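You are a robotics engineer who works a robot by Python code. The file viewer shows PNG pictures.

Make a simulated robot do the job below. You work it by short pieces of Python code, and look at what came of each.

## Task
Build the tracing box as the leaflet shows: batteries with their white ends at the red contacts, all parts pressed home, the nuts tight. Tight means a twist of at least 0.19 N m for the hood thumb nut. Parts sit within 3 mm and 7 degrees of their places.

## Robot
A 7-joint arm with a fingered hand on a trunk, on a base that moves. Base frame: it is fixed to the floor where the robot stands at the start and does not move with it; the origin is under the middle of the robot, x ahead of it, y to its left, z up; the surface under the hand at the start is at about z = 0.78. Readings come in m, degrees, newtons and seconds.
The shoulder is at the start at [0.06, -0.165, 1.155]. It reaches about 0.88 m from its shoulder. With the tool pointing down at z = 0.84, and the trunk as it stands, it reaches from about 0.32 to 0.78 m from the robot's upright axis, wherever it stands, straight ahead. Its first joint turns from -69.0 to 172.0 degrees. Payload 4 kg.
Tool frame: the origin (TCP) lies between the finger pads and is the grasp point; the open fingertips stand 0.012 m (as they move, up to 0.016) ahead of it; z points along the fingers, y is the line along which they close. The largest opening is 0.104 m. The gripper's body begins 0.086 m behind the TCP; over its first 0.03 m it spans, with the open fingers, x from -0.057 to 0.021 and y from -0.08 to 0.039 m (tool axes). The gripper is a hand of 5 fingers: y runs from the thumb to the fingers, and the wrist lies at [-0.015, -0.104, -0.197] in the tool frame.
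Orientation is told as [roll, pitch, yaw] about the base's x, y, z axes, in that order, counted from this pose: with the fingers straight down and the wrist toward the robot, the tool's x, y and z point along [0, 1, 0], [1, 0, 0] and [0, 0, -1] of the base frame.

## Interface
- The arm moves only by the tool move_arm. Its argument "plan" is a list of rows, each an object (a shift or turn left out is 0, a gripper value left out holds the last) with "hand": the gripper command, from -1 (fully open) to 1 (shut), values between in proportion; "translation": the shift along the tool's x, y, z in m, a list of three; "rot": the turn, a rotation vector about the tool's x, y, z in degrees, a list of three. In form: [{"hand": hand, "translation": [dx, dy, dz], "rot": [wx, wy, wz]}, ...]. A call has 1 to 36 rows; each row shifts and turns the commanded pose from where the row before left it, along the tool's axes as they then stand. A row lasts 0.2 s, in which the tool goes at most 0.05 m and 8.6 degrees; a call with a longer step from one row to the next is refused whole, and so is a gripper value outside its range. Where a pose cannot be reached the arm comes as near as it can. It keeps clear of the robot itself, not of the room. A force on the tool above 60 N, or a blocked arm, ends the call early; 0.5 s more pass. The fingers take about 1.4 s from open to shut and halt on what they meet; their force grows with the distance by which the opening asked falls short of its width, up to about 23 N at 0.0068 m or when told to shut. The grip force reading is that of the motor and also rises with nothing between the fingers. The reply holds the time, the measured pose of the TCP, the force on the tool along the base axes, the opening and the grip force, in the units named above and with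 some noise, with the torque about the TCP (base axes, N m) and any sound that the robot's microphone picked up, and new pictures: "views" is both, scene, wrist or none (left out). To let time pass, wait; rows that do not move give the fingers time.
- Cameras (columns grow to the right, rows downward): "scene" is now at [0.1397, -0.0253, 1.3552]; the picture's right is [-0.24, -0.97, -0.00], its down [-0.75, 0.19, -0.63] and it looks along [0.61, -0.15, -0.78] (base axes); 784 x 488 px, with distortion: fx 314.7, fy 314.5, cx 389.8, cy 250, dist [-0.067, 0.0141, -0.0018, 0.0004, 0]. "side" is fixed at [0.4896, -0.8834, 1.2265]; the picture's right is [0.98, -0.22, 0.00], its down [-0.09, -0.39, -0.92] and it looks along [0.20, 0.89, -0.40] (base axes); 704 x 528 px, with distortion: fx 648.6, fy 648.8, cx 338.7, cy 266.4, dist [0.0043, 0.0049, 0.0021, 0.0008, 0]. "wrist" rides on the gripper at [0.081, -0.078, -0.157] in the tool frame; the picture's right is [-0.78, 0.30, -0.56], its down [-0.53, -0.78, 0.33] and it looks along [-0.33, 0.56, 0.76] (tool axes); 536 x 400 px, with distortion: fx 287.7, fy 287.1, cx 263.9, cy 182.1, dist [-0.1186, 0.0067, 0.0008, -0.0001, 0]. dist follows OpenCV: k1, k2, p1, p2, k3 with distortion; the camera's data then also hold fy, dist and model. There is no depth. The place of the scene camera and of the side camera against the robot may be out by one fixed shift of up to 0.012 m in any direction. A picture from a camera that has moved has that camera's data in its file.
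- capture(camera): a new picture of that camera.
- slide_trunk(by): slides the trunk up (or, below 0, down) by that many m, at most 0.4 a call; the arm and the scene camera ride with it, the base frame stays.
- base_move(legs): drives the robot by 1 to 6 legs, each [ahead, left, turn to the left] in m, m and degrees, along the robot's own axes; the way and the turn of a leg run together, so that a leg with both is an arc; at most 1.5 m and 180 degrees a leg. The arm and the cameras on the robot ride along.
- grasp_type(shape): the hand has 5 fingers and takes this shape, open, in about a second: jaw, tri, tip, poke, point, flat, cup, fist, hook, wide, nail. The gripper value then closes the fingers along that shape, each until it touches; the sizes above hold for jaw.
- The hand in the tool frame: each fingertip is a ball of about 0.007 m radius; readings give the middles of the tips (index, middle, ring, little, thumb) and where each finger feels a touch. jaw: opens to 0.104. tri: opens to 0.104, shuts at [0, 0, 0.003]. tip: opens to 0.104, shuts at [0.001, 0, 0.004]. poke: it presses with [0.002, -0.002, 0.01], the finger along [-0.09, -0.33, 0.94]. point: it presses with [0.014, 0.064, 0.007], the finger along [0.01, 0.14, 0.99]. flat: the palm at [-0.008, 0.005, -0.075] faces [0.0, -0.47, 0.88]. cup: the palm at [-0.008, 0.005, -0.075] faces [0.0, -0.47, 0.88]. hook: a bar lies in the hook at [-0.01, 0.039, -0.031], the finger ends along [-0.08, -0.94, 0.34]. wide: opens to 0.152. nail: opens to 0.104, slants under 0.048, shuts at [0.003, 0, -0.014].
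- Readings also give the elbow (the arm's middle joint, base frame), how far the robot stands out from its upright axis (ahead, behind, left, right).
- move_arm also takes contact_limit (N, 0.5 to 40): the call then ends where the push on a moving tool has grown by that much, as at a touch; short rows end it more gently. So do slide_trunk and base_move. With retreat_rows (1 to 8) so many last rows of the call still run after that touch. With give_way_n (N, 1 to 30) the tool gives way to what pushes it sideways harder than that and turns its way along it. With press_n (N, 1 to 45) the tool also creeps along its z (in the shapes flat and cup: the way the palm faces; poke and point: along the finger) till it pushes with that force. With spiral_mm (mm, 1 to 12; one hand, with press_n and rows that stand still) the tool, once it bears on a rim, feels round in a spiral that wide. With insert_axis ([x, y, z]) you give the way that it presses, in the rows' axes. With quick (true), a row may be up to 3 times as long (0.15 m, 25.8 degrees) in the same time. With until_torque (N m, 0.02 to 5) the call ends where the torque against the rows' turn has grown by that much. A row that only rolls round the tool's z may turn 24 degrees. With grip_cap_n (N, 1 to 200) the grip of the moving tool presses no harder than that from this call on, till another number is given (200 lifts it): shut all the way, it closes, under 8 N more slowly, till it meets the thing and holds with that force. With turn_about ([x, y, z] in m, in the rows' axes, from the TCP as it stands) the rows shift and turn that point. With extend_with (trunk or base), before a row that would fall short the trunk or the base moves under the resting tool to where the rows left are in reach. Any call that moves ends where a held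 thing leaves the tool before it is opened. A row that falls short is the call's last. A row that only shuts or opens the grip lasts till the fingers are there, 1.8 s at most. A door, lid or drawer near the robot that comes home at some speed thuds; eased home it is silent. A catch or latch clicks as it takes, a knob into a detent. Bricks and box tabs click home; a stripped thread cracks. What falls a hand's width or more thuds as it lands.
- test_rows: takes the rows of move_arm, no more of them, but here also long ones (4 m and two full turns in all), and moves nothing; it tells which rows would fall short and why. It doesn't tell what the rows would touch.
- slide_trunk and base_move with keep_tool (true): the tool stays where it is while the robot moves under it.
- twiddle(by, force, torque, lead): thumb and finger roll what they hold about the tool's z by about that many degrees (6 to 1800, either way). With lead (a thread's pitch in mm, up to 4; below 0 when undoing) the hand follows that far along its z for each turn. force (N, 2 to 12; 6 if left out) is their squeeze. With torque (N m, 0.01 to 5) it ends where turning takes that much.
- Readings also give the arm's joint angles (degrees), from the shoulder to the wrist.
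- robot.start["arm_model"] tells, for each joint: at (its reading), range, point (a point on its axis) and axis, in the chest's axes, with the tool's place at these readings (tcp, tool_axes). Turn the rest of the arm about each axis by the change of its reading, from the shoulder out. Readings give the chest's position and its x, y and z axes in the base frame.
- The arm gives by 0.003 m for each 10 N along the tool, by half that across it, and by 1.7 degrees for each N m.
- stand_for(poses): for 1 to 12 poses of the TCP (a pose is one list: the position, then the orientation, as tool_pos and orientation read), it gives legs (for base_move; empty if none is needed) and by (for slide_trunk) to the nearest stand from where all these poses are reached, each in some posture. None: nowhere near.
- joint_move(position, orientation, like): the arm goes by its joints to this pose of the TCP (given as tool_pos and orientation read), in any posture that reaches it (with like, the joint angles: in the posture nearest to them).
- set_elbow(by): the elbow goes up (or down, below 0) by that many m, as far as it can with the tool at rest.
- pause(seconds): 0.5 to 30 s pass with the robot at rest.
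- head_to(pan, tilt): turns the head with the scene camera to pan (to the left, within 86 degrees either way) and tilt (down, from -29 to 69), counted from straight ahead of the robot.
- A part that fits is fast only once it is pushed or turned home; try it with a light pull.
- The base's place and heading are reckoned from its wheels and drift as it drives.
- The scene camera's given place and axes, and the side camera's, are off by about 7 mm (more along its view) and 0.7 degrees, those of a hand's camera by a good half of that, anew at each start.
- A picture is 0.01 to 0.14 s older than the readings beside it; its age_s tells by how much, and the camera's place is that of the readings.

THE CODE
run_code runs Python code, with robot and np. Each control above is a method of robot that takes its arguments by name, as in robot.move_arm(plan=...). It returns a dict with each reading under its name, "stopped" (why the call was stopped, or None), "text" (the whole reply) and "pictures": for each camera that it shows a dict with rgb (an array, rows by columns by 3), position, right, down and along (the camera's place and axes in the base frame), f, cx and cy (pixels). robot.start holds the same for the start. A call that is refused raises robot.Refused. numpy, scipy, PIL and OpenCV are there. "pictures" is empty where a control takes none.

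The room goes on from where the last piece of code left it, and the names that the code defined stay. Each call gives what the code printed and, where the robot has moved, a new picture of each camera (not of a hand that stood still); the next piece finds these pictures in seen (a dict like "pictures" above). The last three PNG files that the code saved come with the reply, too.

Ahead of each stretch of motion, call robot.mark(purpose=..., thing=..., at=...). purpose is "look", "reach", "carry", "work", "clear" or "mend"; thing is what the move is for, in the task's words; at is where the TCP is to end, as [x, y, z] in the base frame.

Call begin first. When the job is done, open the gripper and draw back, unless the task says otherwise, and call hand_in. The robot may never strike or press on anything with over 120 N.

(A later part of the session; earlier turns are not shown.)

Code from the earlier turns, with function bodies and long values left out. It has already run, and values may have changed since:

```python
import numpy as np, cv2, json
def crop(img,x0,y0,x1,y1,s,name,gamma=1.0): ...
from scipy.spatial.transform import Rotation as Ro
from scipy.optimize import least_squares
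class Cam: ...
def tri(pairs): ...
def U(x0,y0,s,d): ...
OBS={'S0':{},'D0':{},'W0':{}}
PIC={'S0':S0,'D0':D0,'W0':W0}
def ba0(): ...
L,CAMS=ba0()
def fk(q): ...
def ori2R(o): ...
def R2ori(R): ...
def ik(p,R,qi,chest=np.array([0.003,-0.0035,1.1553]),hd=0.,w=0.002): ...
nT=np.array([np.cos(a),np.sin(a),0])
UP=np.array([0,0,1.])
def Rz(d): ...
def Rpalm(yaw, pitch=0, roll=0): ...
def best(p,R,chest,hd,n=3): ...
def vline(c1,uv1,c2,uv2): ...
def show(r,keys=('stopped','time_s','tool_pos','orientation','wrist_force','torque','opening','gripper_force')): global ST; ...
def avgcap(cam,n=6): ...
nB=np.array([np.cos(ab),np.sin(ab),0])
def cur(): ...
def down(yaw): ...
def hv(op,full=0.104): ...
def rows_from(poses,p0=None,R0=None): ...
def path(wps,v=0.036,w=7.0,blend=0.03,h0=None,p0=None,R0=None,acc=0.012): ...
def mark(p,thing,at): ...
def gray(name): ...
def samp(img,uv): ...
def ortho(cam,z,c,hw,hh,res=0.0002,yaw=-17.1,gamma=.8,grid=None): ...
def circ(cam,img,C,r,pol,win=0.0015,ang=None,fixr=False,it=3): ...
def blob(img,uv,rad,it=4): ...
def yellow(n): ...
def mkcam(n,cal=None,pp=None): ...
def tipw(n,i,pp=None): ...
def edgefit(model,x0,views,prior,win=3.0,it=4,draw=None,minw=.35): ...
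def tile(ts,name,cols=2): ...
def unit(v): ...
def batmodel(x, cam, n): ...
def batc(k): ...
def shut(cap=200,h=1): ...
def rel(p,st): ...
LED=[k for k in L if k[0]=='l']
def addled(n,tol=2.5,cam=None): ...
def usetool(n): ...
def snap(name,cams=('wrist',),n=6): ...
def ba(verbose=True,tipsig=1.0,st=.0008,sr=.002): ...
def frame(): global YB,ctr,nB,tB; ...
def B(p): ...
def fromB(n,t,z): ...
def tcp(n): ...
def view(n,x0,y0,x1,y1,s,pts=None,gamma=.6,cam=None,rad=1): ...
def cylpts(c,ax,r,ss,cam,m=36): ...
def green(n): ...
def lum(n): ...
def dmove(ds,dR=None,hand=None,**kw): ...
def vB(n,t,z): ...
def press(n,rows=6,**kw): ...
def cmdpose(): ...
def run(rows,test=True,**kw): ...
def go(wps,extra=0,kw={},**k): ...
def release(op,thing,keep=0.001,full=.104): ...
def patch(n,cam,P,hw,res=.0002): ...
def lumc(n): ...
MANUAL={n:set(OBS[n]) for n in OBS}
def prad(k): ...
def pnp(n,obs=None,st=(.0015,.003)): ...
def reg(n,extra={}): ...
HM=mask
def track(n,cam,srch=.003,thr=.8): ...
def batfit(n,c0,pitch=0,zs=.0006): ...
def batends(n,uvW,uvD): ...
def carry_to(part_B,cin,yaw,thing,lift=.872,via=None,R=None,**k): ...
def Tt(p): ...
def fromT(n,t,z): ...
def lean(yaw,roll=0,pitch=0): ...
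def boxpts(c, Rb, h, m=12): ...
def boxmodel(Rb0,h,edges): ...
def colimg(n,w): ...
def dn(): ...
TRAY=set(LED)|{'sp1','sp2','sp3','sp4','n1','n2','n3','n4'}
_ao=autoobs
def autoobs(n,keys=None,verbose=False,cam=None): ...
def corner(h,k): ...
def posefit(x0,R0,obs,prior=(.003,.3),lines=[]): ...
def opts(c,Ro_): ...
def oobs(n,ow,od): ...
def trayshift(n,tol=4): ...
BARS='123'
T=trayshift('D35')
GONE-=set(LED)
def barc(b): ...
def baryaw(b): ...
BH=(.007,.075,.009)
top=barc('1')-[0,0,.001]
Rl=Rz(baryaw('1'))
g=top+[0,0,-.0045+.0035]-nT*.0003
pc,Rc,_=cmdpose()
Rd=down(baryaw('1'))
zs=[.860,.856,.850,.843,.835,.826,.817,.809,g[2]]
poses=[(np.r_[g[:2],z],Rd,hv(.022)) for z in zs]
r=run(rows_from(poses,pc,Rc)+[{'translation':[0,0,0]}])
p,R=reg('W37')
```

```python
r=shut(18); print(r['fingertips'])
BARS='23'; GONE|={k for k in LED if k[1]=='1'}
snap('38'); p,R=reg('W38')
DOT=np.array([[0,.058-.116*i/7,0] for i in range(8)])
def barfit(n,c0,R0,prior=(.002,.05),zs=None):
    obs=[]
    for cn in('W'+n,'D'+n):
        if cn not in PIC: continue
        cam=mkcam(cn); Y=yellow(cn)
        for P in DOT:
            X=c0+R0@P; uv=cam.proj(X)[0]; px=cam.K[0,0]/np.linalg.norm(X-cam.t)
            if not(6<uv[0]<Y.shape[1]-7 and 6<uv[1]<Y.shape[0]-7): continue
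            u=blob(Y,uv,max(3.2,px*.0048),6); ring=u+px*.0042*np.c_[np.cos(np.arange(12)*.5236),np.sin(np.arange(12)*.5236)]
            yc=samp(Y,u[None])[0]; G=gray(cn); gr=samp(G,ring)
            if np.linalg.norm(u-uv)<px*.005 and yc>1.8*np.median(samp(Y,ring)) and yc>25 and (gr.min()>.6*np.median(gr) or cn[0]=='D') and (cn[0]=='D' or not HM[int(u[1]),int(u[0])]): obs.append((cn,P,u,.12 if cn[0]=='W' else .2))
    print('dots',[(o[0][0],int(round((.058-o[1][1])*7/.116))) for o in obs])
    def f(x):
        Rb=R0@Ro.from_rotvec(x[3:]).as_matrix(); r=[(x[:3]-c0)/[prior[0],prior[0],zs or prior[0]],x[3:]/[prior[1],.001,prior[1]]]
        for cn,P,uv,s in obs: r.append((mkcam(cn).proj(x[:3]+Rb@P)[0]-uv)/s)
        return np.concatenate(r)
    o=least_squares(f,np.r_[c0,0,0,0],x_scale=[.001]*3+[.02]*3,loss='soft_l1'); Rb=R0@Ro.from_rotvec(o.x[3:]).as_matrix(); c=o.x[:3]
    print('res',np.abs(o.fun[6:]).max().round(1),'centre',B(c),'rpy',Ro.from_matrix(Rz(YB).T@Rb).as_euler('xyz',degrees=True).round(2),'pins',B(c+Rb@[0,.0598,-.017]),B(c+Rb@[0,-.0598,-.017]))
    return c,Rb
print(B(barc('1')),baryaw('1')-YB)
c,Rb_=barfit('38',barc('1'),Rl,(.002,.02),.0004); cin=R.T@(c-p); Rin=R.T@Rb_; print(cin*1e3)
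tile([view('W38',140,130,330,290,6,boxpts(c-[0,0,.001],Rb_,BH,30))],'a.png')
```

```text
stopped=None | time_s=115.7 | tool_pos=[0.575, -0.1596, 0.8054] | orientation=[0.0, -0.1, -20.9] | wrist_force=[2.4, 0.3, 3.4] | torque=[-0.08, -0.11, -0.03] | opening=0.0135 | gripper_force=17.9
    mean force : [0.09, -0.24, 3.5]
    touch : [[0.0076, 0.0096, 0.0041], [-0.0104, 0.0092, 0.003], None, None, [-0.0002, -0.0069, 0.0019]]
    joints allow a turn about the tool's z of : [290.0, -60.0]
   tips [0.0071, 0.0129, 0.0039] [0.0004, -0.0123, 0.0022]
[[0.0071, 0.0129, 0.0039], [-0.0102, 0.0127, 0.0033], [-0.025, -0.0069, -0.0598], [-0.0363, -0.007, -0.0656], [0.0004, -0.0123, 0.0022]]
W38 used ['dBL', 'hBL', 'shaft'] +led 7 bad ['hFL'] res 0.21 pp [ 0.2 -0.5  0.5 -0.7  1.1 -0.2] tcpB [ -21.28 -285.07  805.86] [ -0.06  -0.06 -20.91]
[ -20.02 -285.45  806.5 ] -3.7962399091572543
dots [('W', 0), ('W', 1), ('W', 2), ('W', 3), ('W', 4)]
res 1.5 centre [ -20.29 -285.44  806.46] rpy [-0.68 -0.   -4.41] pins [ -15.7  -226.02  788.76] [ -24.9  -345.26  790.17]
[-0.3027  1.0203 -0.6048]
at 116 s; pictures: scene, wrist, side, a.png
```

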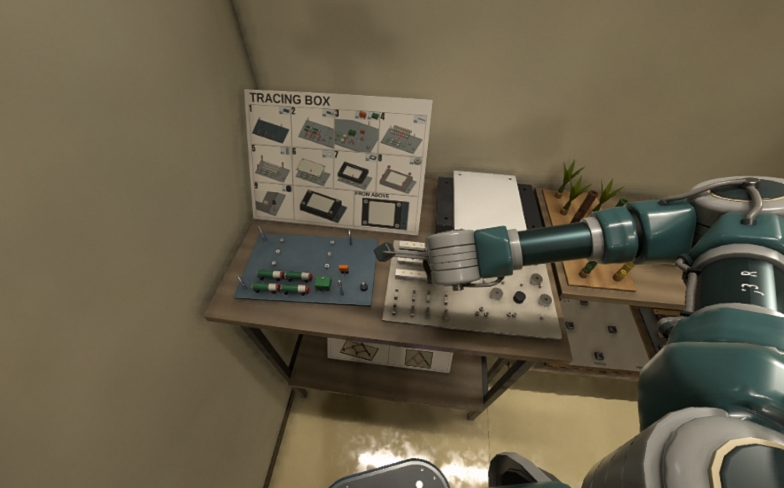

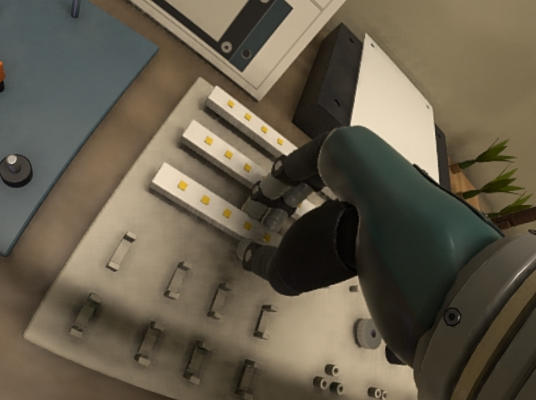

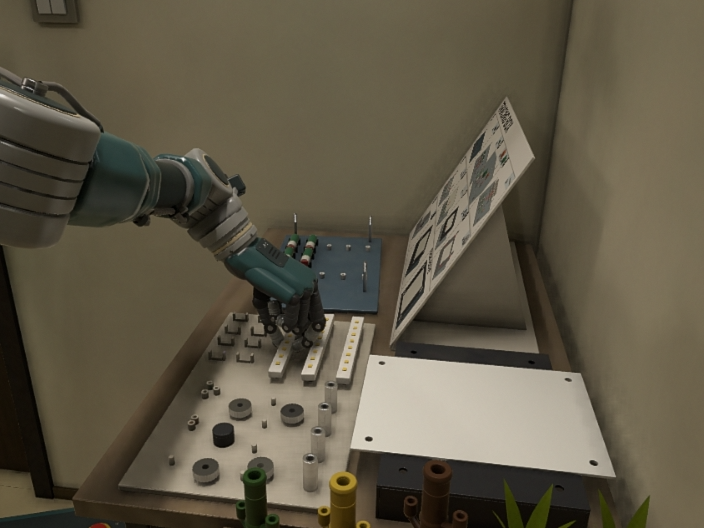

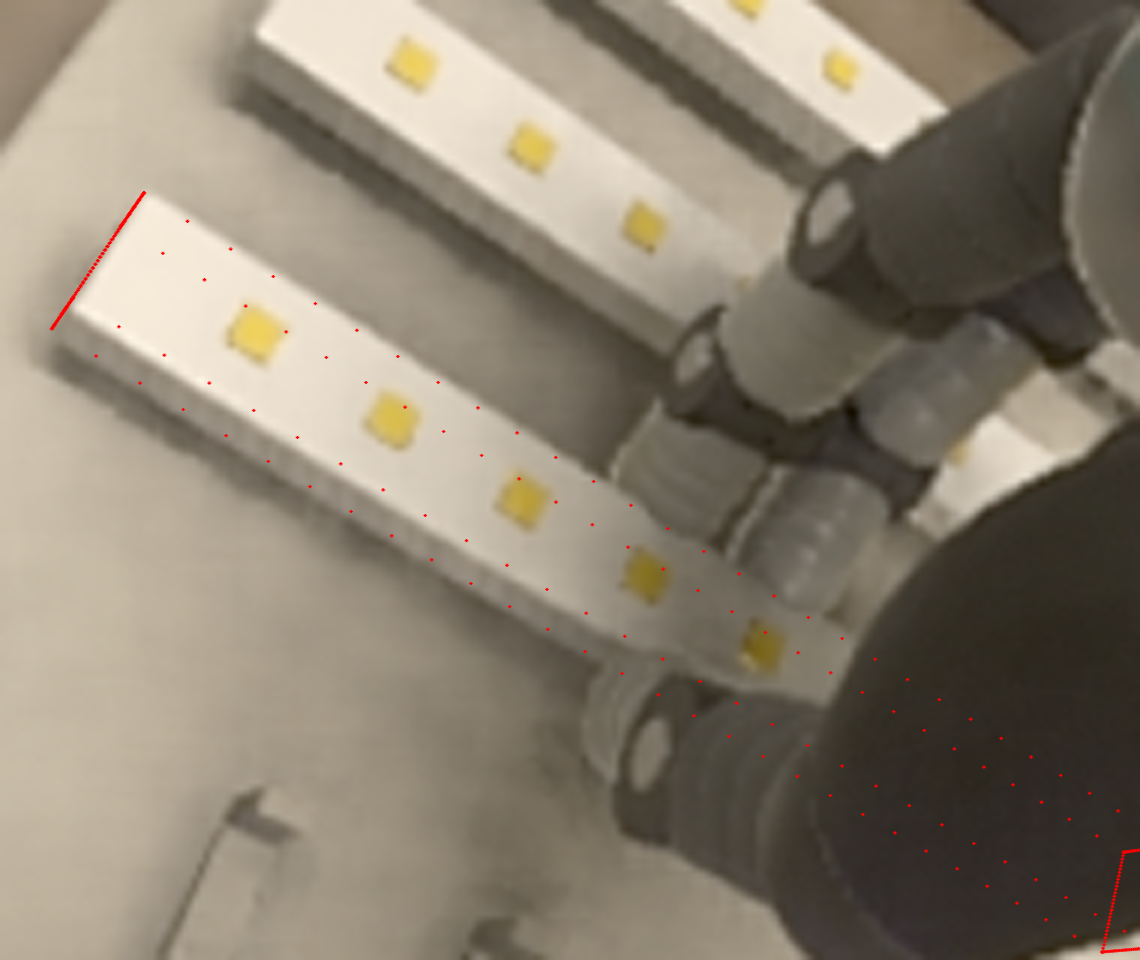

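```python
def barcarry(nb,thing):
    Rb=down(YB); tg=fromB(nb,0,820)-Rb@cin; p0,R0,_=cmdpose(); mark('carry',thing,tg-[0,0,.014])
    return go([(p0+[0,0,.016],R0),(p0+[0,0,.055],R0),(tg+[0,0,.04],Rb),(tg,Rb)],extra=1,blend=.025,acc=.01)
def barlook(n):
    snap(n,('wrist','side')); p,R=reg('W'+n); print(ST['fingertips'])
    c,Rb_=barfit(n,p+R@cin,R@Rin,(.002,.05),.001)
    tile([view('W'+n,130,120,330,290,4,boxpts(c-Rb_@[0,0,.001],Rb_,BH,30)),view('D'+n,295,215,385,300,6,boxpts(c-Rb_@[0,0,.001],Rb_,BH,30))],'a.png'); return p,R,c,Rb_
barcarry(-1.7,'first LED bar'); p,R,c,Rb_=barlook('39')
```

```text
stopped=None | time_s=119.1 | tool_pos=[0.6787, 0.1064, 0.8202] | orientation=[0.2, -0.1, -17.3] | wrist_force=[-0.1, -0.2, -0.1] | torque=[0.03, 0.02, 0.02] | opening=0.0123 | gripper_force=17.7
    touch : [[0.008, 0.0085, 0.0041], [-0.0098, 0.0093, 0.0042], None, None, [0.0, -0.008, 0.0023]]
    joints allow a turn about the tool's z of : [100.0, -70.0]
    B [ -1.4    0.11 820.2 ] q [82.0, 11.4, -102.4, 90.7, -135.4, 83.9, -75.0] elbow [0.5013, -0.1839, 1.0989]
W39 used ['sL2', 'sL3', 'tFL', 'tFR'] +led 0 bad [] res 0.14 pp [-0.5  0.3 -0.7 -0.3 -1.7 -0.2] tcpB [ -1.96   0.25 819.47] [  0.21  -0.2  -17.31]
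[[0.0071, 0.0129, 0.0039], [-0.0102, 0.0122, 0.0035], [-0.0246, -0.0039, -0.0639], [-0.0371, -0.0062, -0.0704], [-0.0003, -0.0132, 0.0024]]
dots [('W', 0), ('W', 1), ('W', 2), ('W', 3), ('W', 4), ('D', 7)]
res 2.2 centre [ -0.81  -0.32 819.52] rpy [ 0.39 -0.14 -0.8 ] pins [  0.07  59.58 802.93] [ -1.6  -60.   802.12]
at 119 s; pictures: scene, wrist, side, a.png
```

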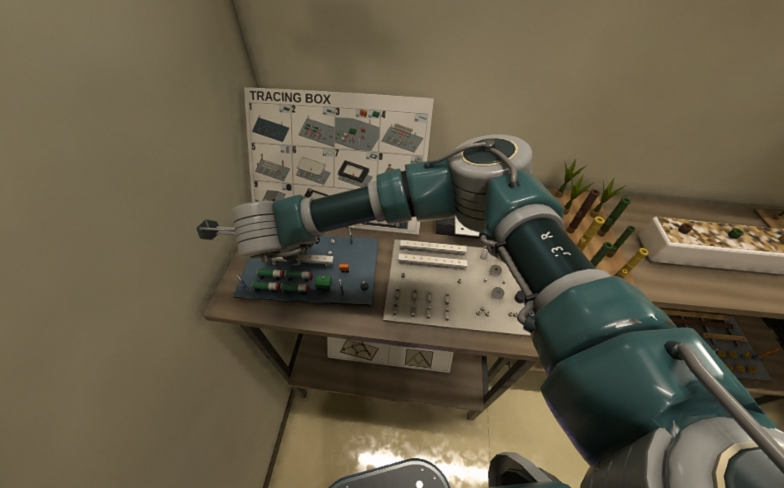

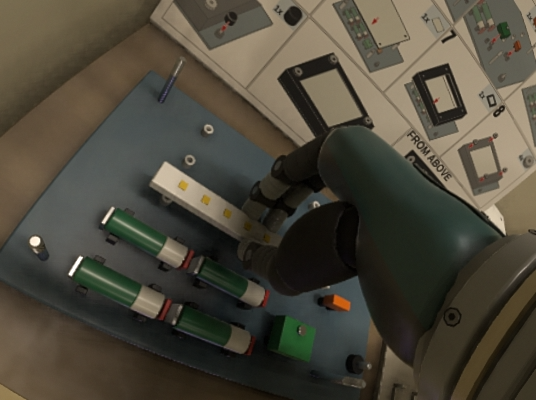

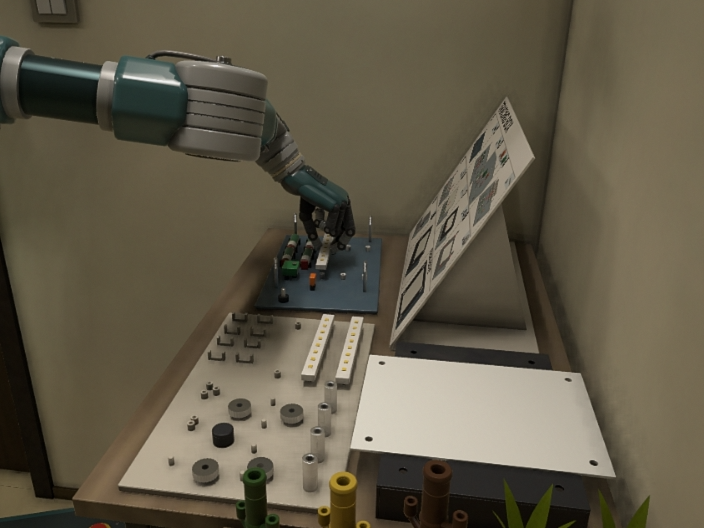

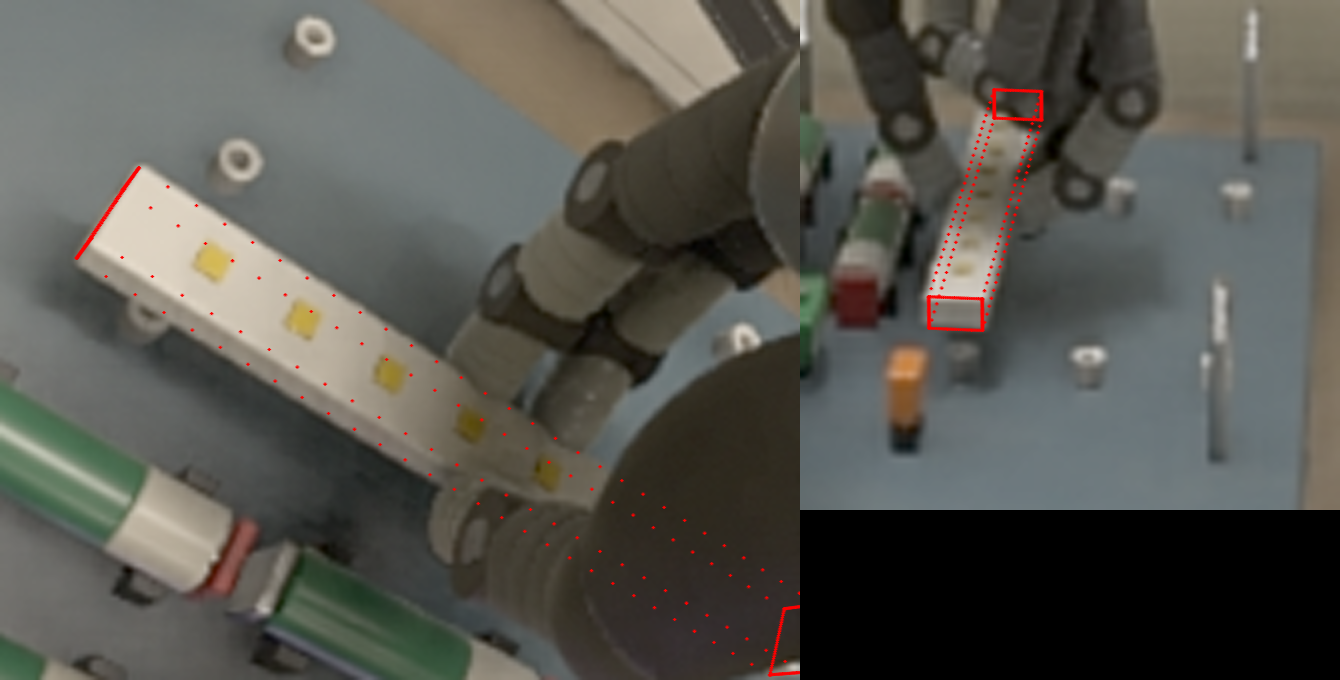

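```python
def barlower(nb,c,Rb_,p,R,n):
    global cin,Rin
    cin=R.T@(c-p); Rin=R.T@Rb_
    eu=Ro.from_matrix(Rz(YB).T@Rb_).as_euler('xyz',degrees=True); d=fromB(nb,0,0)-c; d[2]=-.003
    r=dmove([d]+[vB(0,0,-2)]*7,dR=UP*(-eu[2])+nB*(-eu[0]*.7),contact_limit=3)
    return barlook(n)
p,R,c,Rb_=barlower(-1.7,c,Rb_,p,R,'40')
```

```text
stopped=stopped in row 6: the force on the tool changed by as much as was asked; the commanded pose now lies on the row's line, as far along as the tool got | time_s=120.8 | tool_pos=[0.677, 0.1065, 0.8124] | orientation=[-0.4, -0.1, -16.5] | wrist_force=[2.6, -1.6, -0.1] | torque=[-0.02, -0.02, 0.02] | opening=0.0122 | gripper_force=17.9
    touch : [[0.0081, 0.0088, 0.0038], [-0.009, 0.008, 0.0033], None, None, [0.0009, -0.0068, 0.0026]]
    joints allow a turn about the tool's z of : [100.0, -70.0]
    stopped in row 6 : the force on the tool changed by as much as was asked; the commanded pose now lies on the row's line, as far along as the tool got
    B [ -3.05  -0.3  812.4 ] tips [0.0071, 0.0129, 0.0039] [-0.0002, -0.0126, 0.0016]
W40 used ['sL2', 'sL3', 'tFR'] +led 0 bad [] res 0.05 pp [ 0.7  0.2 -1.2  0.8 -2.2 -1.5] tcpB [ -2.4    0.13 811.17] [ -0.32  -0.21 -16.59]
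[[0.0071, 0.0129, 0.0039], [-0.0102, 0.0122, 0.0035], [-0.0246, -0.0039, -0.0639], [-0.0371, -0.0062, -0.0704], [-0.0002, -0.0126, 0.0016]]
dots [('W', 0), ('W', 1), ('W', 2), ('W', 3), ('W', 4), ('D', 7)]
res 1.9 centre [ -1.29  -0.33 811.42] rpy [-1.07 -0.16 -0.69] pins [ -0.52  59.14 793.3 ] [ -1.97 -60.43 795.54]
at 121 s; pictures: scene, wrist, side, a.png
```

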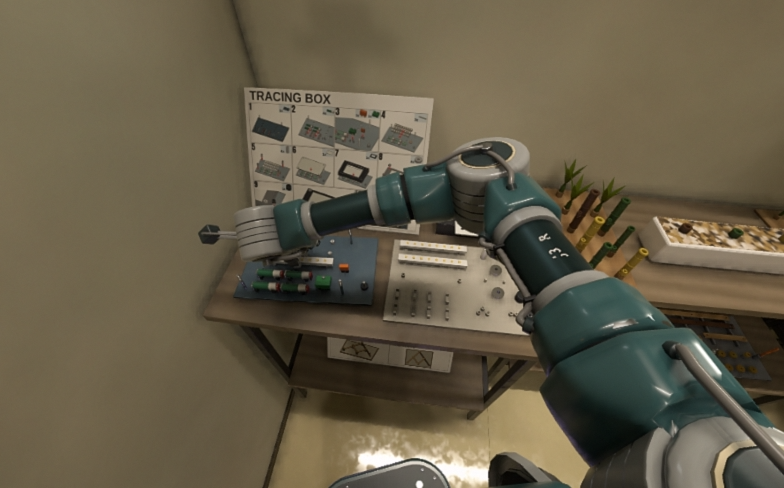

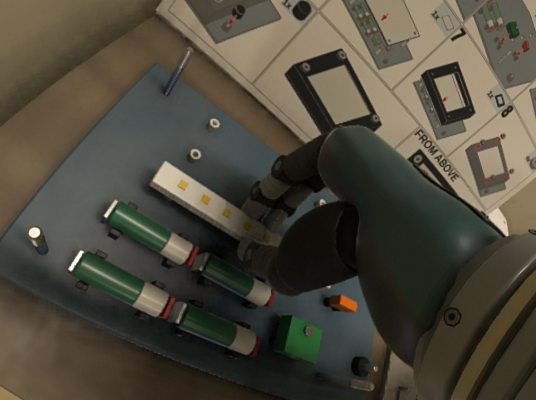

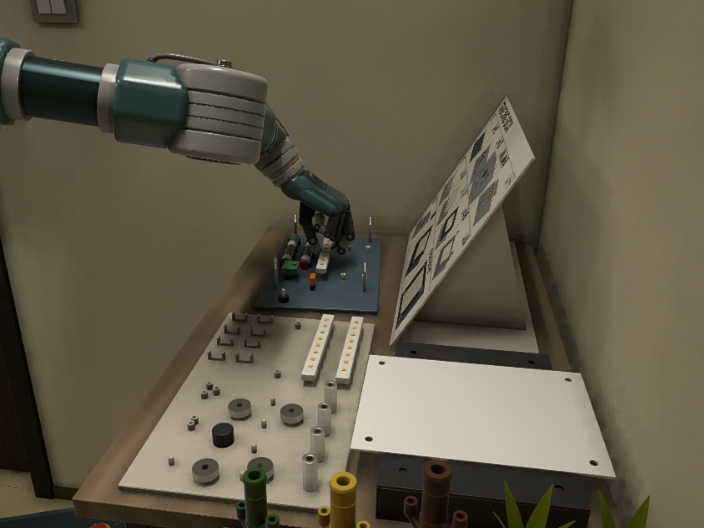

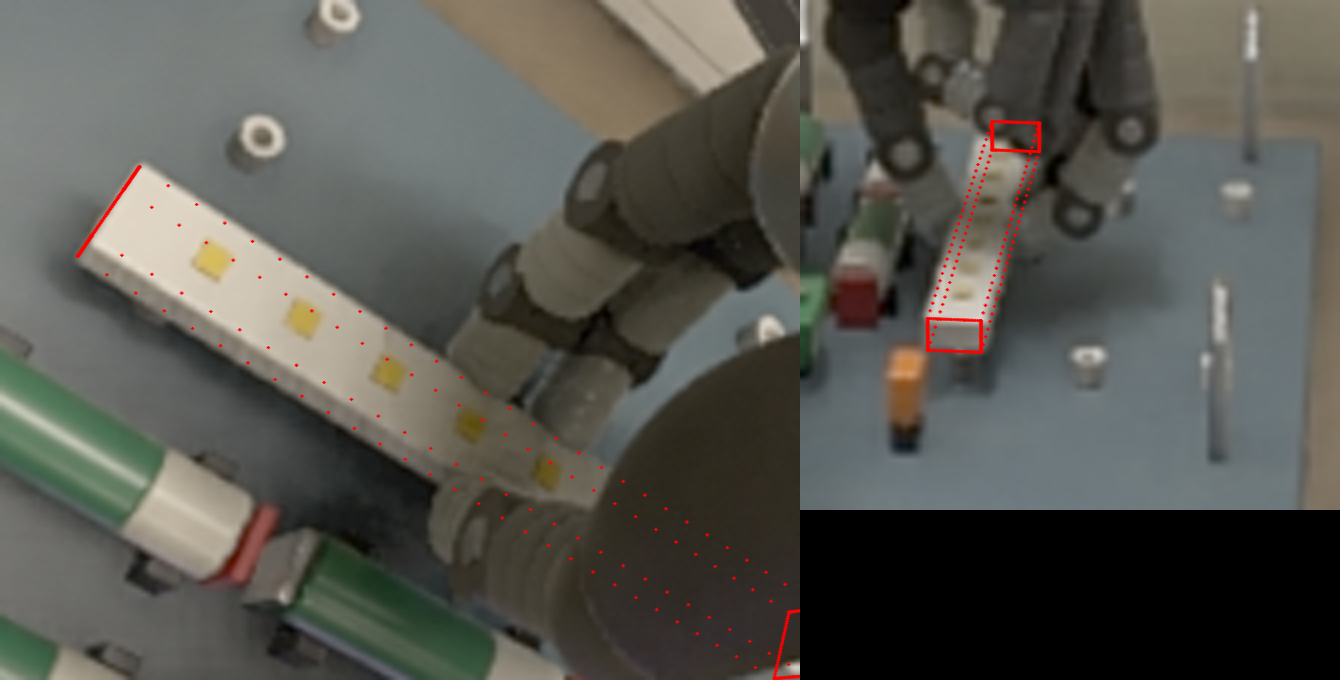

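```python
mark('work','first LED bar',cur()[0]-[0,0,.006]); r=press(14,7)
p,R,c,Rb_=barlook('41')
```

```text
stopped=None | time_s=122.3 | tool_pos=[0.6775, 0.1073, 0.8088] | orientation=[0.0, -0.1, -16.6] | wrist_force=[0.2, -4.4, 14.6] | torque=[-0.02, -0.02, -0.03] | opening=0.0126 | gripper_force=18.0
    mean force : [0.16, -2.71, 11.56]
    touch : [[0.0082, 0.008, 0.0046], [-0.01, 0.0076, 0.003], None, None, [-0.0002, -0.0081, 0.0021]]
    joints allow a turn about the tool's z of : [100.0, -70.0]
    B [ -2.81   0.61 808.8 ] tips [0.0071, 0.0129, 0.0039] [-0.0002, -0.0126, 0.0016]
W41 used ['sL2', 'sL3', 'tFL'] +led 0 bad [] res 0.04 pp [ 0.5  0.   0.7 -0.   0.1 -0.3] tcpB [ -2.31   0.77 809.48] [ -0.    -0.1  -16.62]
[[0.0071, 0.0129, 0.0039], [-0.0102, 0.0128, 0.0026], [-0.0246, -0.0039, -0.0639], [-0.0371, -0.0062, -0.0704], [-0.0002, -0.0126, 0.0016]]
dots [('W', 0), ('W', 1), ('W', 2), ('W', 3), ('W', 4), ('D', 7)]
res 2.9 centre [ -1.27  -0.14 811.21] rpy [-0.5  -0.04 -0.39] pins [ -0.85  59.5  793.69] [ -1.67 -60.09 794.74]
at 122 s; pictures: scene, wrist, side, a.png
```

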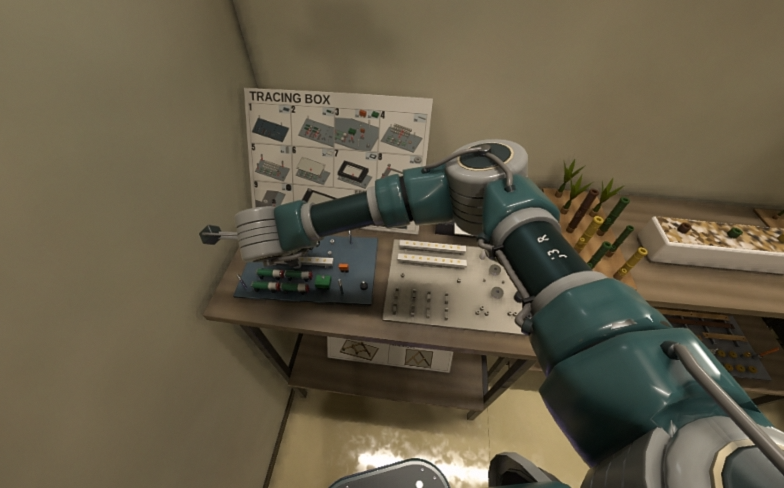

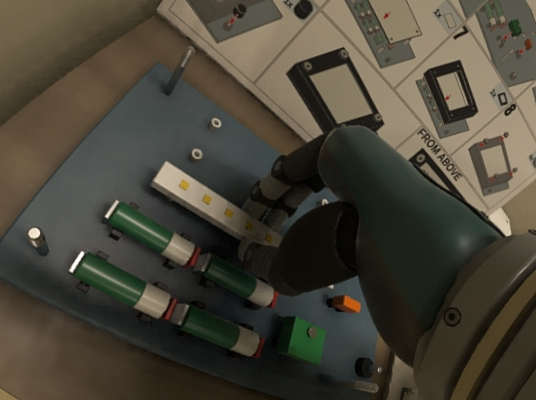

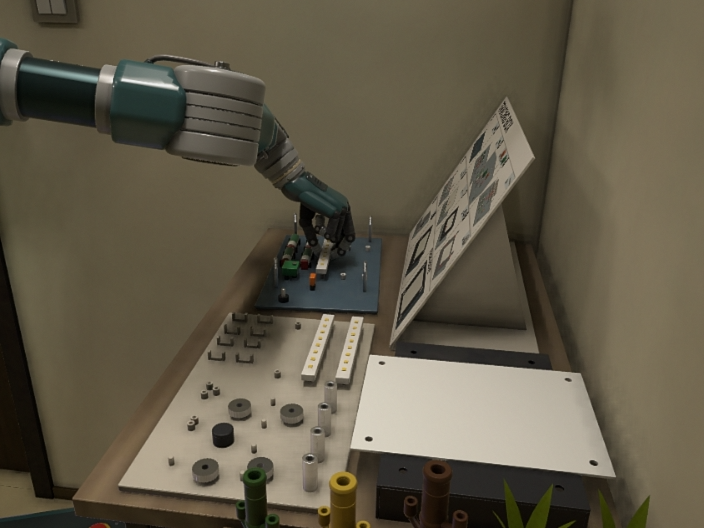

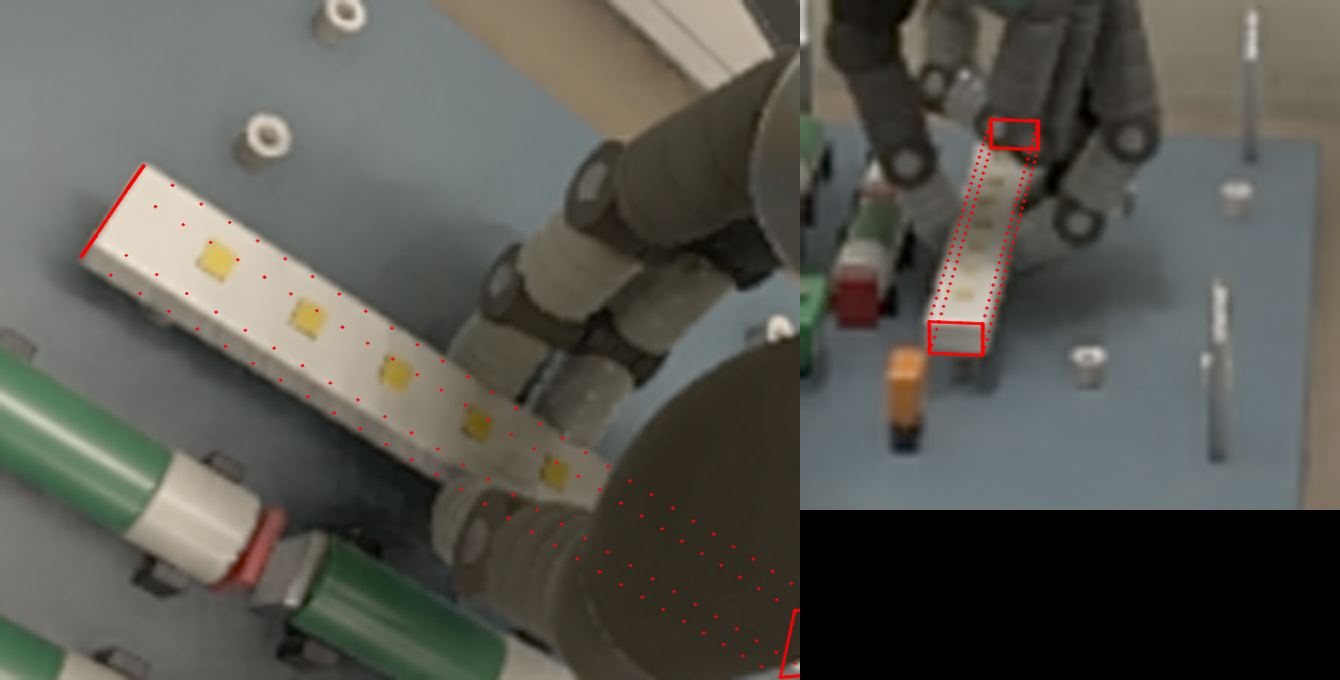

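```python
r=press(22,7,grip_cap_n=200)
p,R,c,Rb_=barlook('42')
```

```text
stopped=None | time_s=123.9 | tool_pos=[0.6779, 0.1078, 0.8036] | orientation=[0.0, -0.5, -16.6] | wrist_force=[-2.8, -5.0, 21.1] | torque=[-0.06, -0.01, -0.02] | opening=0.0126 | gripper_force=22.4
    mean force : [-0.56, -4.32, 16.8]
    touch : [[0.008, 0.0074, 0.0037], [-0.0089, 0.0077, 0.0026], None, None, [-0.0003, -0.0081, 0.0021]]
    joints allow a turn about the tool's z of : [100.0, -70.0]
    heard : snap
    B [ -2.58   1.21 803.6 ] tips [0.0084, 0.0124, 0.0035] [0.0001, -0.0132, 0.0015]
W42 used ['sL2', 'sL3', 'tFL', 'tFR'] +led 0 bad [] res 0.15 pp [ 0.8 -0.7 -1.2 -0.3 -0.7 -1.5] tcpB [ -1.63   0.8  802.43] [ -0.    -0.55 -16.69]
[[0.0084, 0.0124, 0.0035], [-0.0082, 0.0128, 0.0034], [-0.0251, -0.0049, -0.0665], [-0.0371, -0.0062, -0.0704], [0.0001, -0.0132, 0.0015]]
dots [('W', 0), ('W', 1), ('W', 2), ('W', 3), ('W', 4), ('D', 7)]
res 1.8 centre [ -1.13  -0.16 805.52] rpy [-1.25 -0.49 -0.59] pins [ -0.36  59.25 787.23] [ -1.61 -60.31 789.83]
at 124 s; pictures: scene, wrist, side, a.png
```

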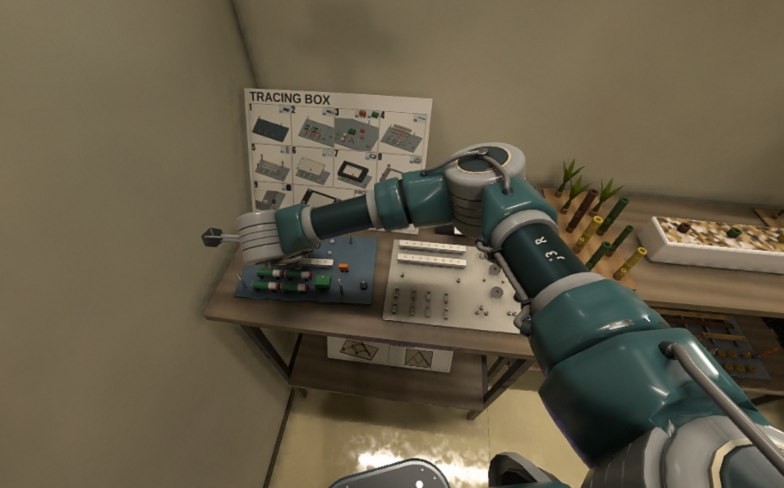

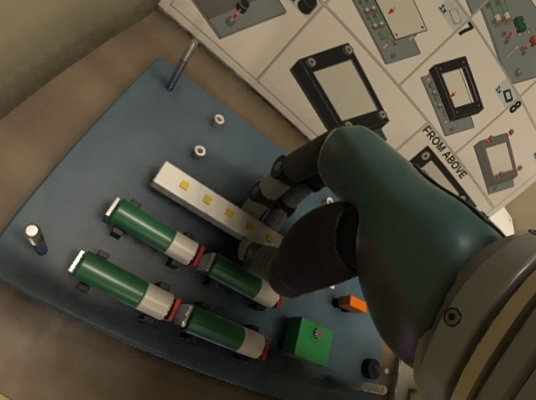

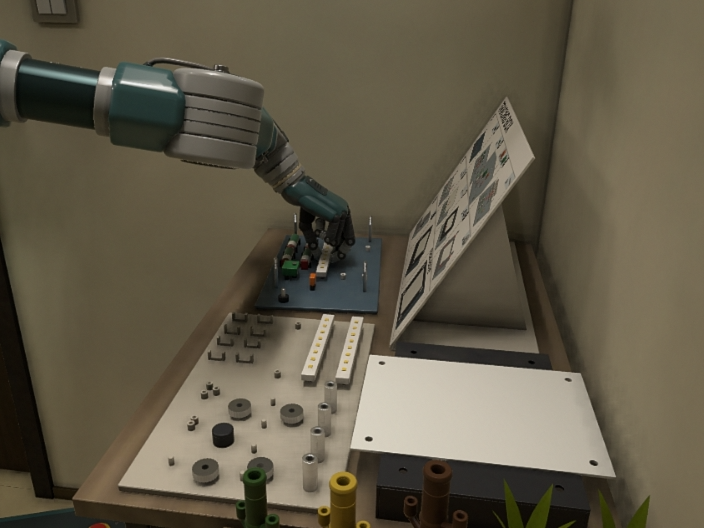

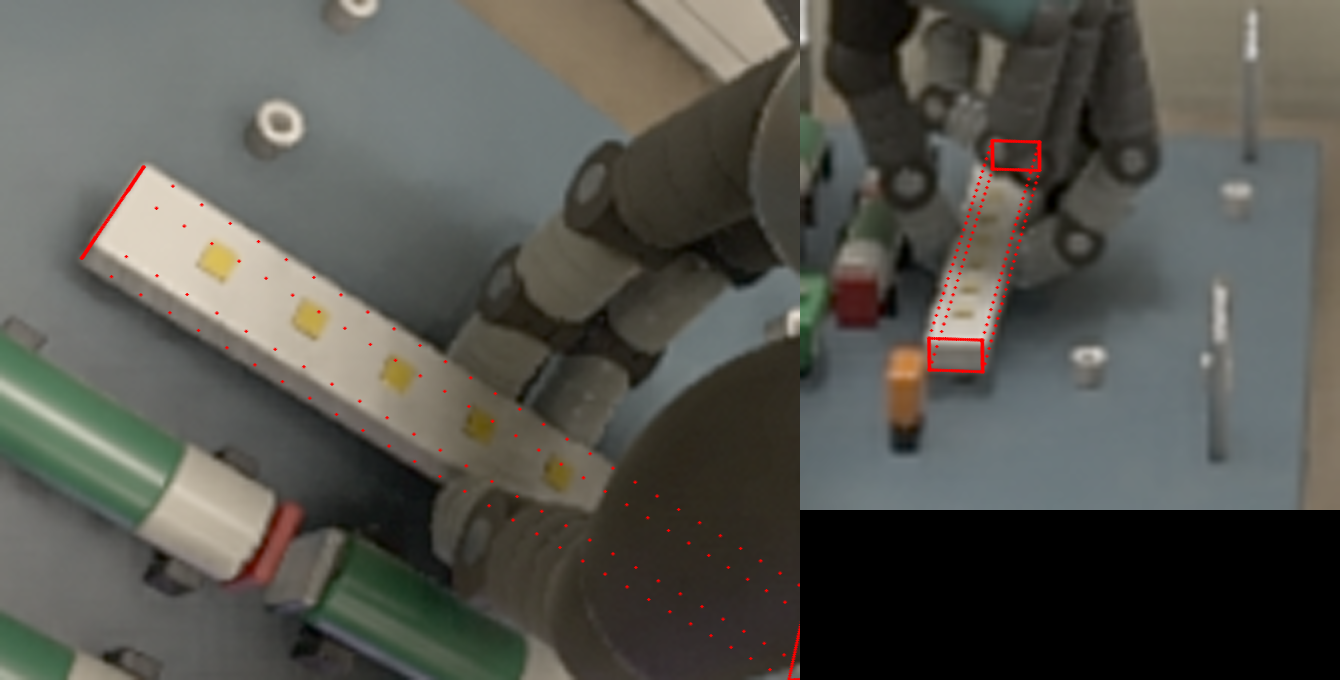

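```python
GONE|={'sL1','sR1'}
def barpick(b,thing,n):
    global cin,Rin,BARS,GONE
    top=barc(b)-[0,0,.001]; Rl=Rz(baryaw(b)); Rd=lean(baryaw(b),0,-6); g=top+[0,0,-.0015]-nT*.0004
    p,R=cur(); mark('reach',thing,g)
    r=go([(np.r_[p[:2],.858],R,hv(.0185)),(np.r_[g[:2],.858],Rd,hv(.022)),(g,Rd,hv(.022))],extra=1,blend=.025); print(g,r['fingertips'])
    r=shut(18); print(r['fingertips'])
    GONE|={k for k in LED if k[1]==b}
    snap(n); p,R=reg('W'+n)
    c,Rb_=barfit(n,barc(b),Rl,(.002,.01),.0004); cin=R.T@(c-p); Rin=R.T@Rb_; print(cin*1e3)
def barcarry(nb,thing):
    Rb=lean(YB+.3,0,-6); tg=fromB(nb+.3,0,820)-Rb@cin; p0,R0,_=cmdpose(); mark('carry',thing,tg-[0,0,.014])
    return go([(p0+[0,0,.016],R0),(p0+[0,0,.06],R0),(tg+[0,0,.045],Rb),(tg,Rb)],extra=1,blend=.025,acc=.01)
release(.0185,'first LED bar',keep=0)
barpick('2','second LED bar','43')
barcarry(32.2,'second LED bar'); p,R,c,Rb_=barlook('44')
```

```text
stopped=None | time_s=125.2 | tool_pos=[0.6759, 0.1089, 0.8051] | orientation=[-0.3, 0.3, -16.5] | wrist_force=[1.9, -1.7, 1.2] | torque=[0.02, 0.01, -0.01] | opening=0.02 | gripper_force=0.1
    touch : [[0.0077, 0.0101, 0.0031], [-0.0092, 0.0106, 0.0033], None, None, [0.0015, -0.022, 0.0046]]
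    joints allow a turn about the tool's z of : [100.0, -70.0]
    B [ -4.81   1.66 805.1 ] q [80.9, 11.0, -103.6, 89.7, -136.2, 82.4, -75.1] elbow [0.5029, -0.1768, 1.0901]
    tips [0.0076, 0.0164, 0.0027] [0.0004, -0.0148, 0.0017]
stopped=None | time_s=128.5 | tool_pos=[0.6134, -0.1743, 0.8043] | orientation=[0.2, -5.8, -21.1] | wrist_force=[-0.3, 0.6, 0.1] | torque=[-0.01, -0.02, -0.02] | opening=0.0209 | gripper_force=0.0
    touch : [None, [-0.0089, 0.0319, 0.0032], None, None, None]
    joints allow a turn about the tool's z of : [290.0, -60.0]
    B [  19.4  -287.34  804.3 ] q [81.6, 57.9, -111.9, 121.2, -155.3, 73.4, -75.1] elbow [0.3619, -0.4072, 1.1162]
[ 0.6133 -0.1749  0.8039] [[0.0088, 0.018, 0.0042], [-0.0094, 0.0169, 0.0041], [-0.0251, -0.007, -0.0557], [-0.0365, -0.0076, -0.062], [-0.0005, -0.0183, 0.0032]]
stopped=None | time_s=129.4 | tool_pos=[0.6131, -0.1742, 0.8041] | orientation=[0.2, -5.8, -21.1] | wrist_force=[-0.7, -0.3, 0.6] | torque=[-0.04, 0.0, 0.01] | opening=0.0116 | gripper_force=18.0
    mean force : [0.04, -0.22, 0.21]
    touch : [[0.0081, 0.0079, 0.0031], [-0.0093, 0.008, 0.0021], None, None, [-0.0005, -0.0086, 0.003]]
    joints allow a turn about the tool's z of : [290.0, -60.0]
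   tips [0.0086, 0.0132, 0.0042] [-0.0002, -0.0147, 0.0033]
[[0.0086, 0.0132, 0.0042], [-0.0085, 0.0127, 0.0046], [-0.0248, -0.0065, -0.0572], [-0.036, -0.0078, -0.0627], [-0.0002, -0.0147, 0.0033]]
W43 used ['dBL', 'hBL'] +led 3 bad [] res 0.05 pp [ 0.3 -0.7  0.2  0.7  1.1 -2. ] tcpB [  19.56 -287.91  804.34] [  0.22  -5.73 -21.21]
dots [('W', 0), ('W', 1), ('W', 2), ('W', 3), ('W', 4)]
res 1.7 centre [  19.74 -287.98  806.55] rpy [-0.64 -0.   -4.24] pins [  24.14 -228.54  788.89] [  15.31 -347.8   790.22]
[-0.0514  0.4042 -2.1838]
stopped=None | time_s=133.0 | tool_pos=[0.7093, 0.098, 0.816] | orientation=[0.1, -5.8, -16.9] | wrist_force=[-1.1, -0.4, -0.2] | torque=[0.01, -0.03, 0.01] | opening=0.0112 | gripper_force=18.1
    touch : [[0.0072, 0.0073, 0.0027], [-0.0081, 0.0085, 0.0026], None, None, [-0.0004, -0.0083, 0.0034]]
    joints allow a turn about the tool's z of : [100.0, -70.0]
    B [ 30.32   1.15 816.  ] q [82.0, 11.0, -104.8, 87.3, -140.8, 81.4, -74.9] elbow [0.5055, -0.178, 1.0974]
W44 used ['sL3'] +led 0 bad [] res 0.02 pp [ 0.9 -1.   1.   0.1 -0.2 -0.3] tcpB [ 31.51   0.44 816.96] [  0.11  -5.81 -16.92]
[[0.008, 0.0122, 0.0037], [-0.0086, 0.0123, 0.0039], [-0.0254, -0.0047, -0.066], [-0.0373, -0.0046, -0.0714], [-0.0003, -0.0132, 0.0024]]
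dots [('W', 0), ('W', 1), ('W', 2), ('W', 3), ('W', 4), ('D', 7)]
res 3.3 centre [ 31.91   0.56 819.43] rpy [-0.27 -0.09 -0.4 ] pins [ 32.36  60.28 802.15] [ 31.52 -59.31 802.71]
at 133 s; pictures: scene, wrist, side, a.png
```

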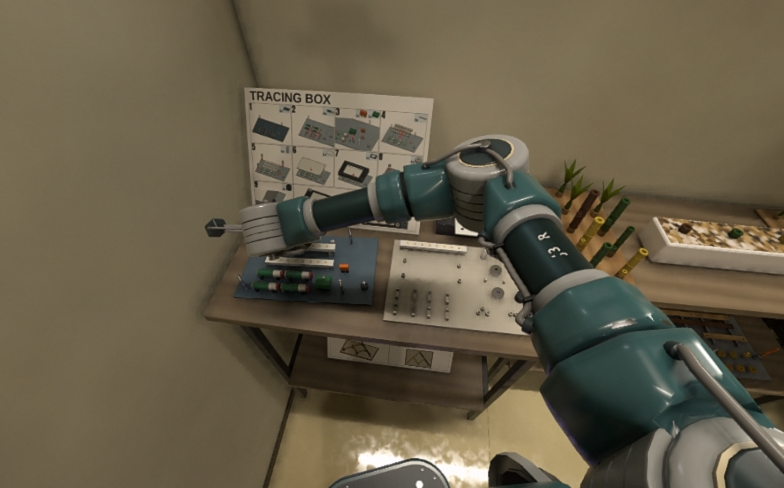

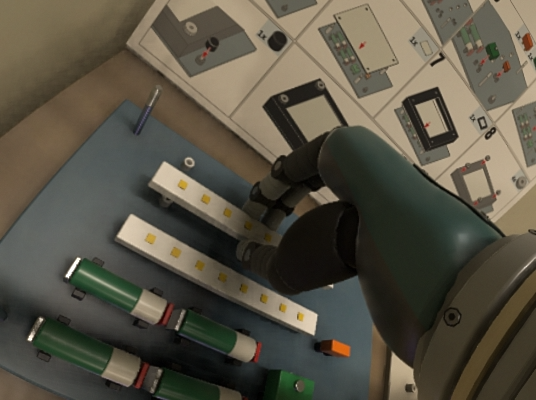

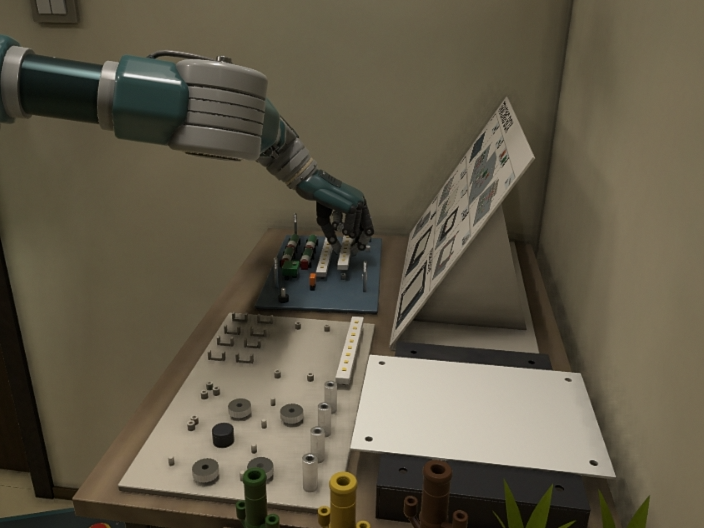

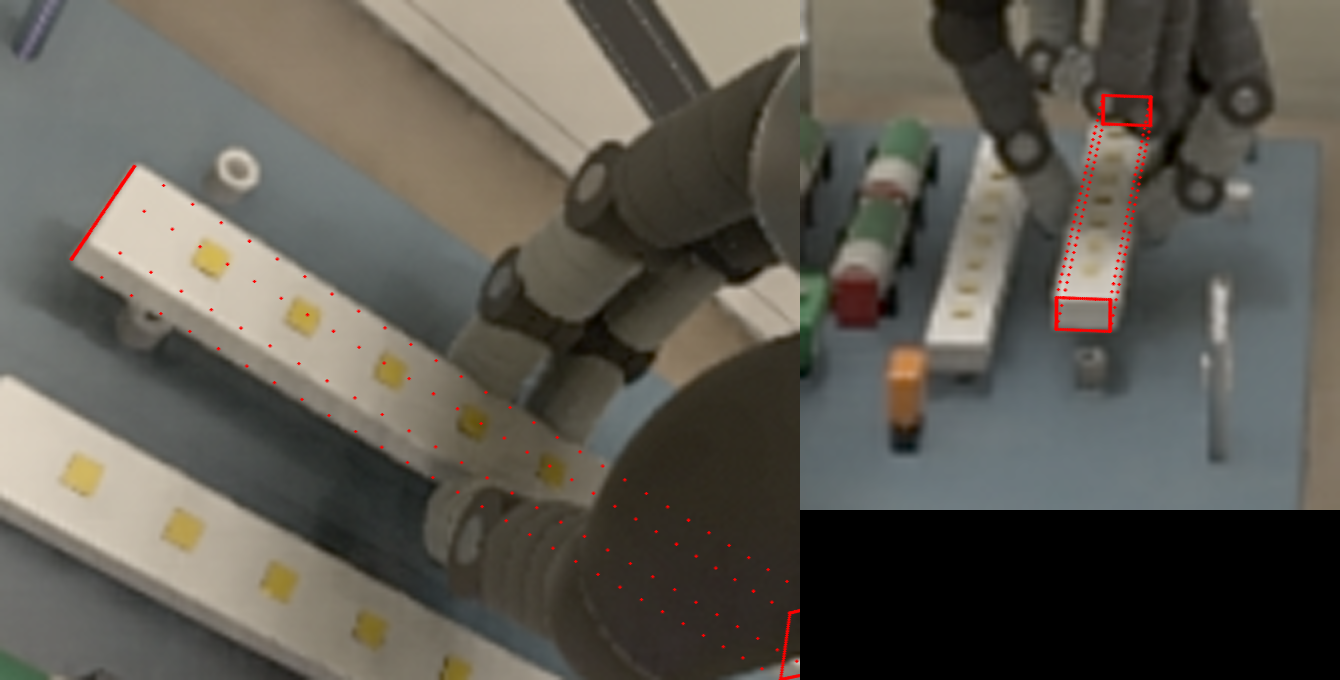

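```python
def addbar(b,nb):
    for i,ch in enumerate('abcdefgh'): L[f'l{b}{ch}']=fromB(nb,58-116*i/7,805.7); LED.append(f'l{b}{ch}')
addbar('4',-1.7)
p,R=reg('W44'); c,Rb_=barfit('44',p+R@cin,R@Rin,(.002,.05),.001)
def barlower(nb,c,Rb_,p,R,n):
    global cin,Rin
    cin=R.T@(c-p); Rin=R.T@Rb_
    eu=Ro.from_matrix(Rz(YB).T@Rb_).as_euler('xyz',degrees=True); d=fromB(nb+.3,0,0)-c; d[2]=-.003
    r=dmove([d]+[vB(0,0,-2)]*7,dR=UP*(-eu[2]-.3),contact_limit=3)
    return barlook(n)
p,R,c,Rb_=barlower(32.2,c,Rb_,p,R,'45')
```

```text
W44 used ['sL3'] +led 2 bad [] res 0.09 pp [ 1.3 -1.2  0.1  0.6 -1.1 -1.6] tcpB [ 31.94   0.44 816.12] [  0.15  -5.85 -17.  ]
dots [('W', 0), ('W', 1), ('W', 2), ('W', 3), ('W', 4), ('D', 7)]
res 3.2 centre [ 32.32   0.48 818.65] rpy [-0.97 -0.14 -0.92] pins [ 33.31  59.98 800.65] [ 31.4  -59.59 802.66]
stopped=stopped in row 6: the force on the tool changed by as much as was asked; the commanded pose now lies on the row's line, as far along as the tool got | time_s=134.7 | tool_pos=[0.7099, 0.097, 0.8101] | orientation=[0.1, -5.8, -16.4] | wrist_force=[-0.5, 0.9, -0.2] | torque=[0.01, -0.03, -0.03] | opening=0.0112 | gripper_force=18.0
    touch : [[0.0081, 0.0077, 0.0031], [-0.0085, 0.0075, 0.003], None, None, [0.0, -0.0075, 0.0031]]
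    joints allow a turn about the tool's z of : [100.0, -70.0]
    stopped in row 6 : the force on the tool changed by as much as was asked; the commanded pose now lies on the row's line, as far along as the tool got
    B [ 31.19   0.37 810.1 ] tips [0.0083, 0.0124, 0.0035] [-0.0003, -0.0132, 0.0024]
W45 used ['sL3'] +led 3 bad [] res 0.11 pp [ 0.5 -0.7 -1.8  0.1 -3.3  0.1] tcpB [ 31.87  -0.12 808.3 ] [  0.16  -5.98 -16.4 ]
[[0.0083, 0.0124, 0.0035], [-0.0086, 0.0123, 0.0039], [-0.0254, -0.0047, -0.066], [-0.0373, -0.0046, -0.0714], [-0.0003, -0.0132, 0.0024]]
dots [('W', 0), ('W', 1), ('W', 2), ('W', 3), ('W', 4), ('D', 7)]
res 3.5 centre [ 32.16   0.09 810.89] rpy [-0.68 -0.27 -0.65] pins [ 32.92  59.68 793.18] [ 31.55 -59.9  794.6 ]
at 135 s; pictures: scene, wrist, side, a.png
```

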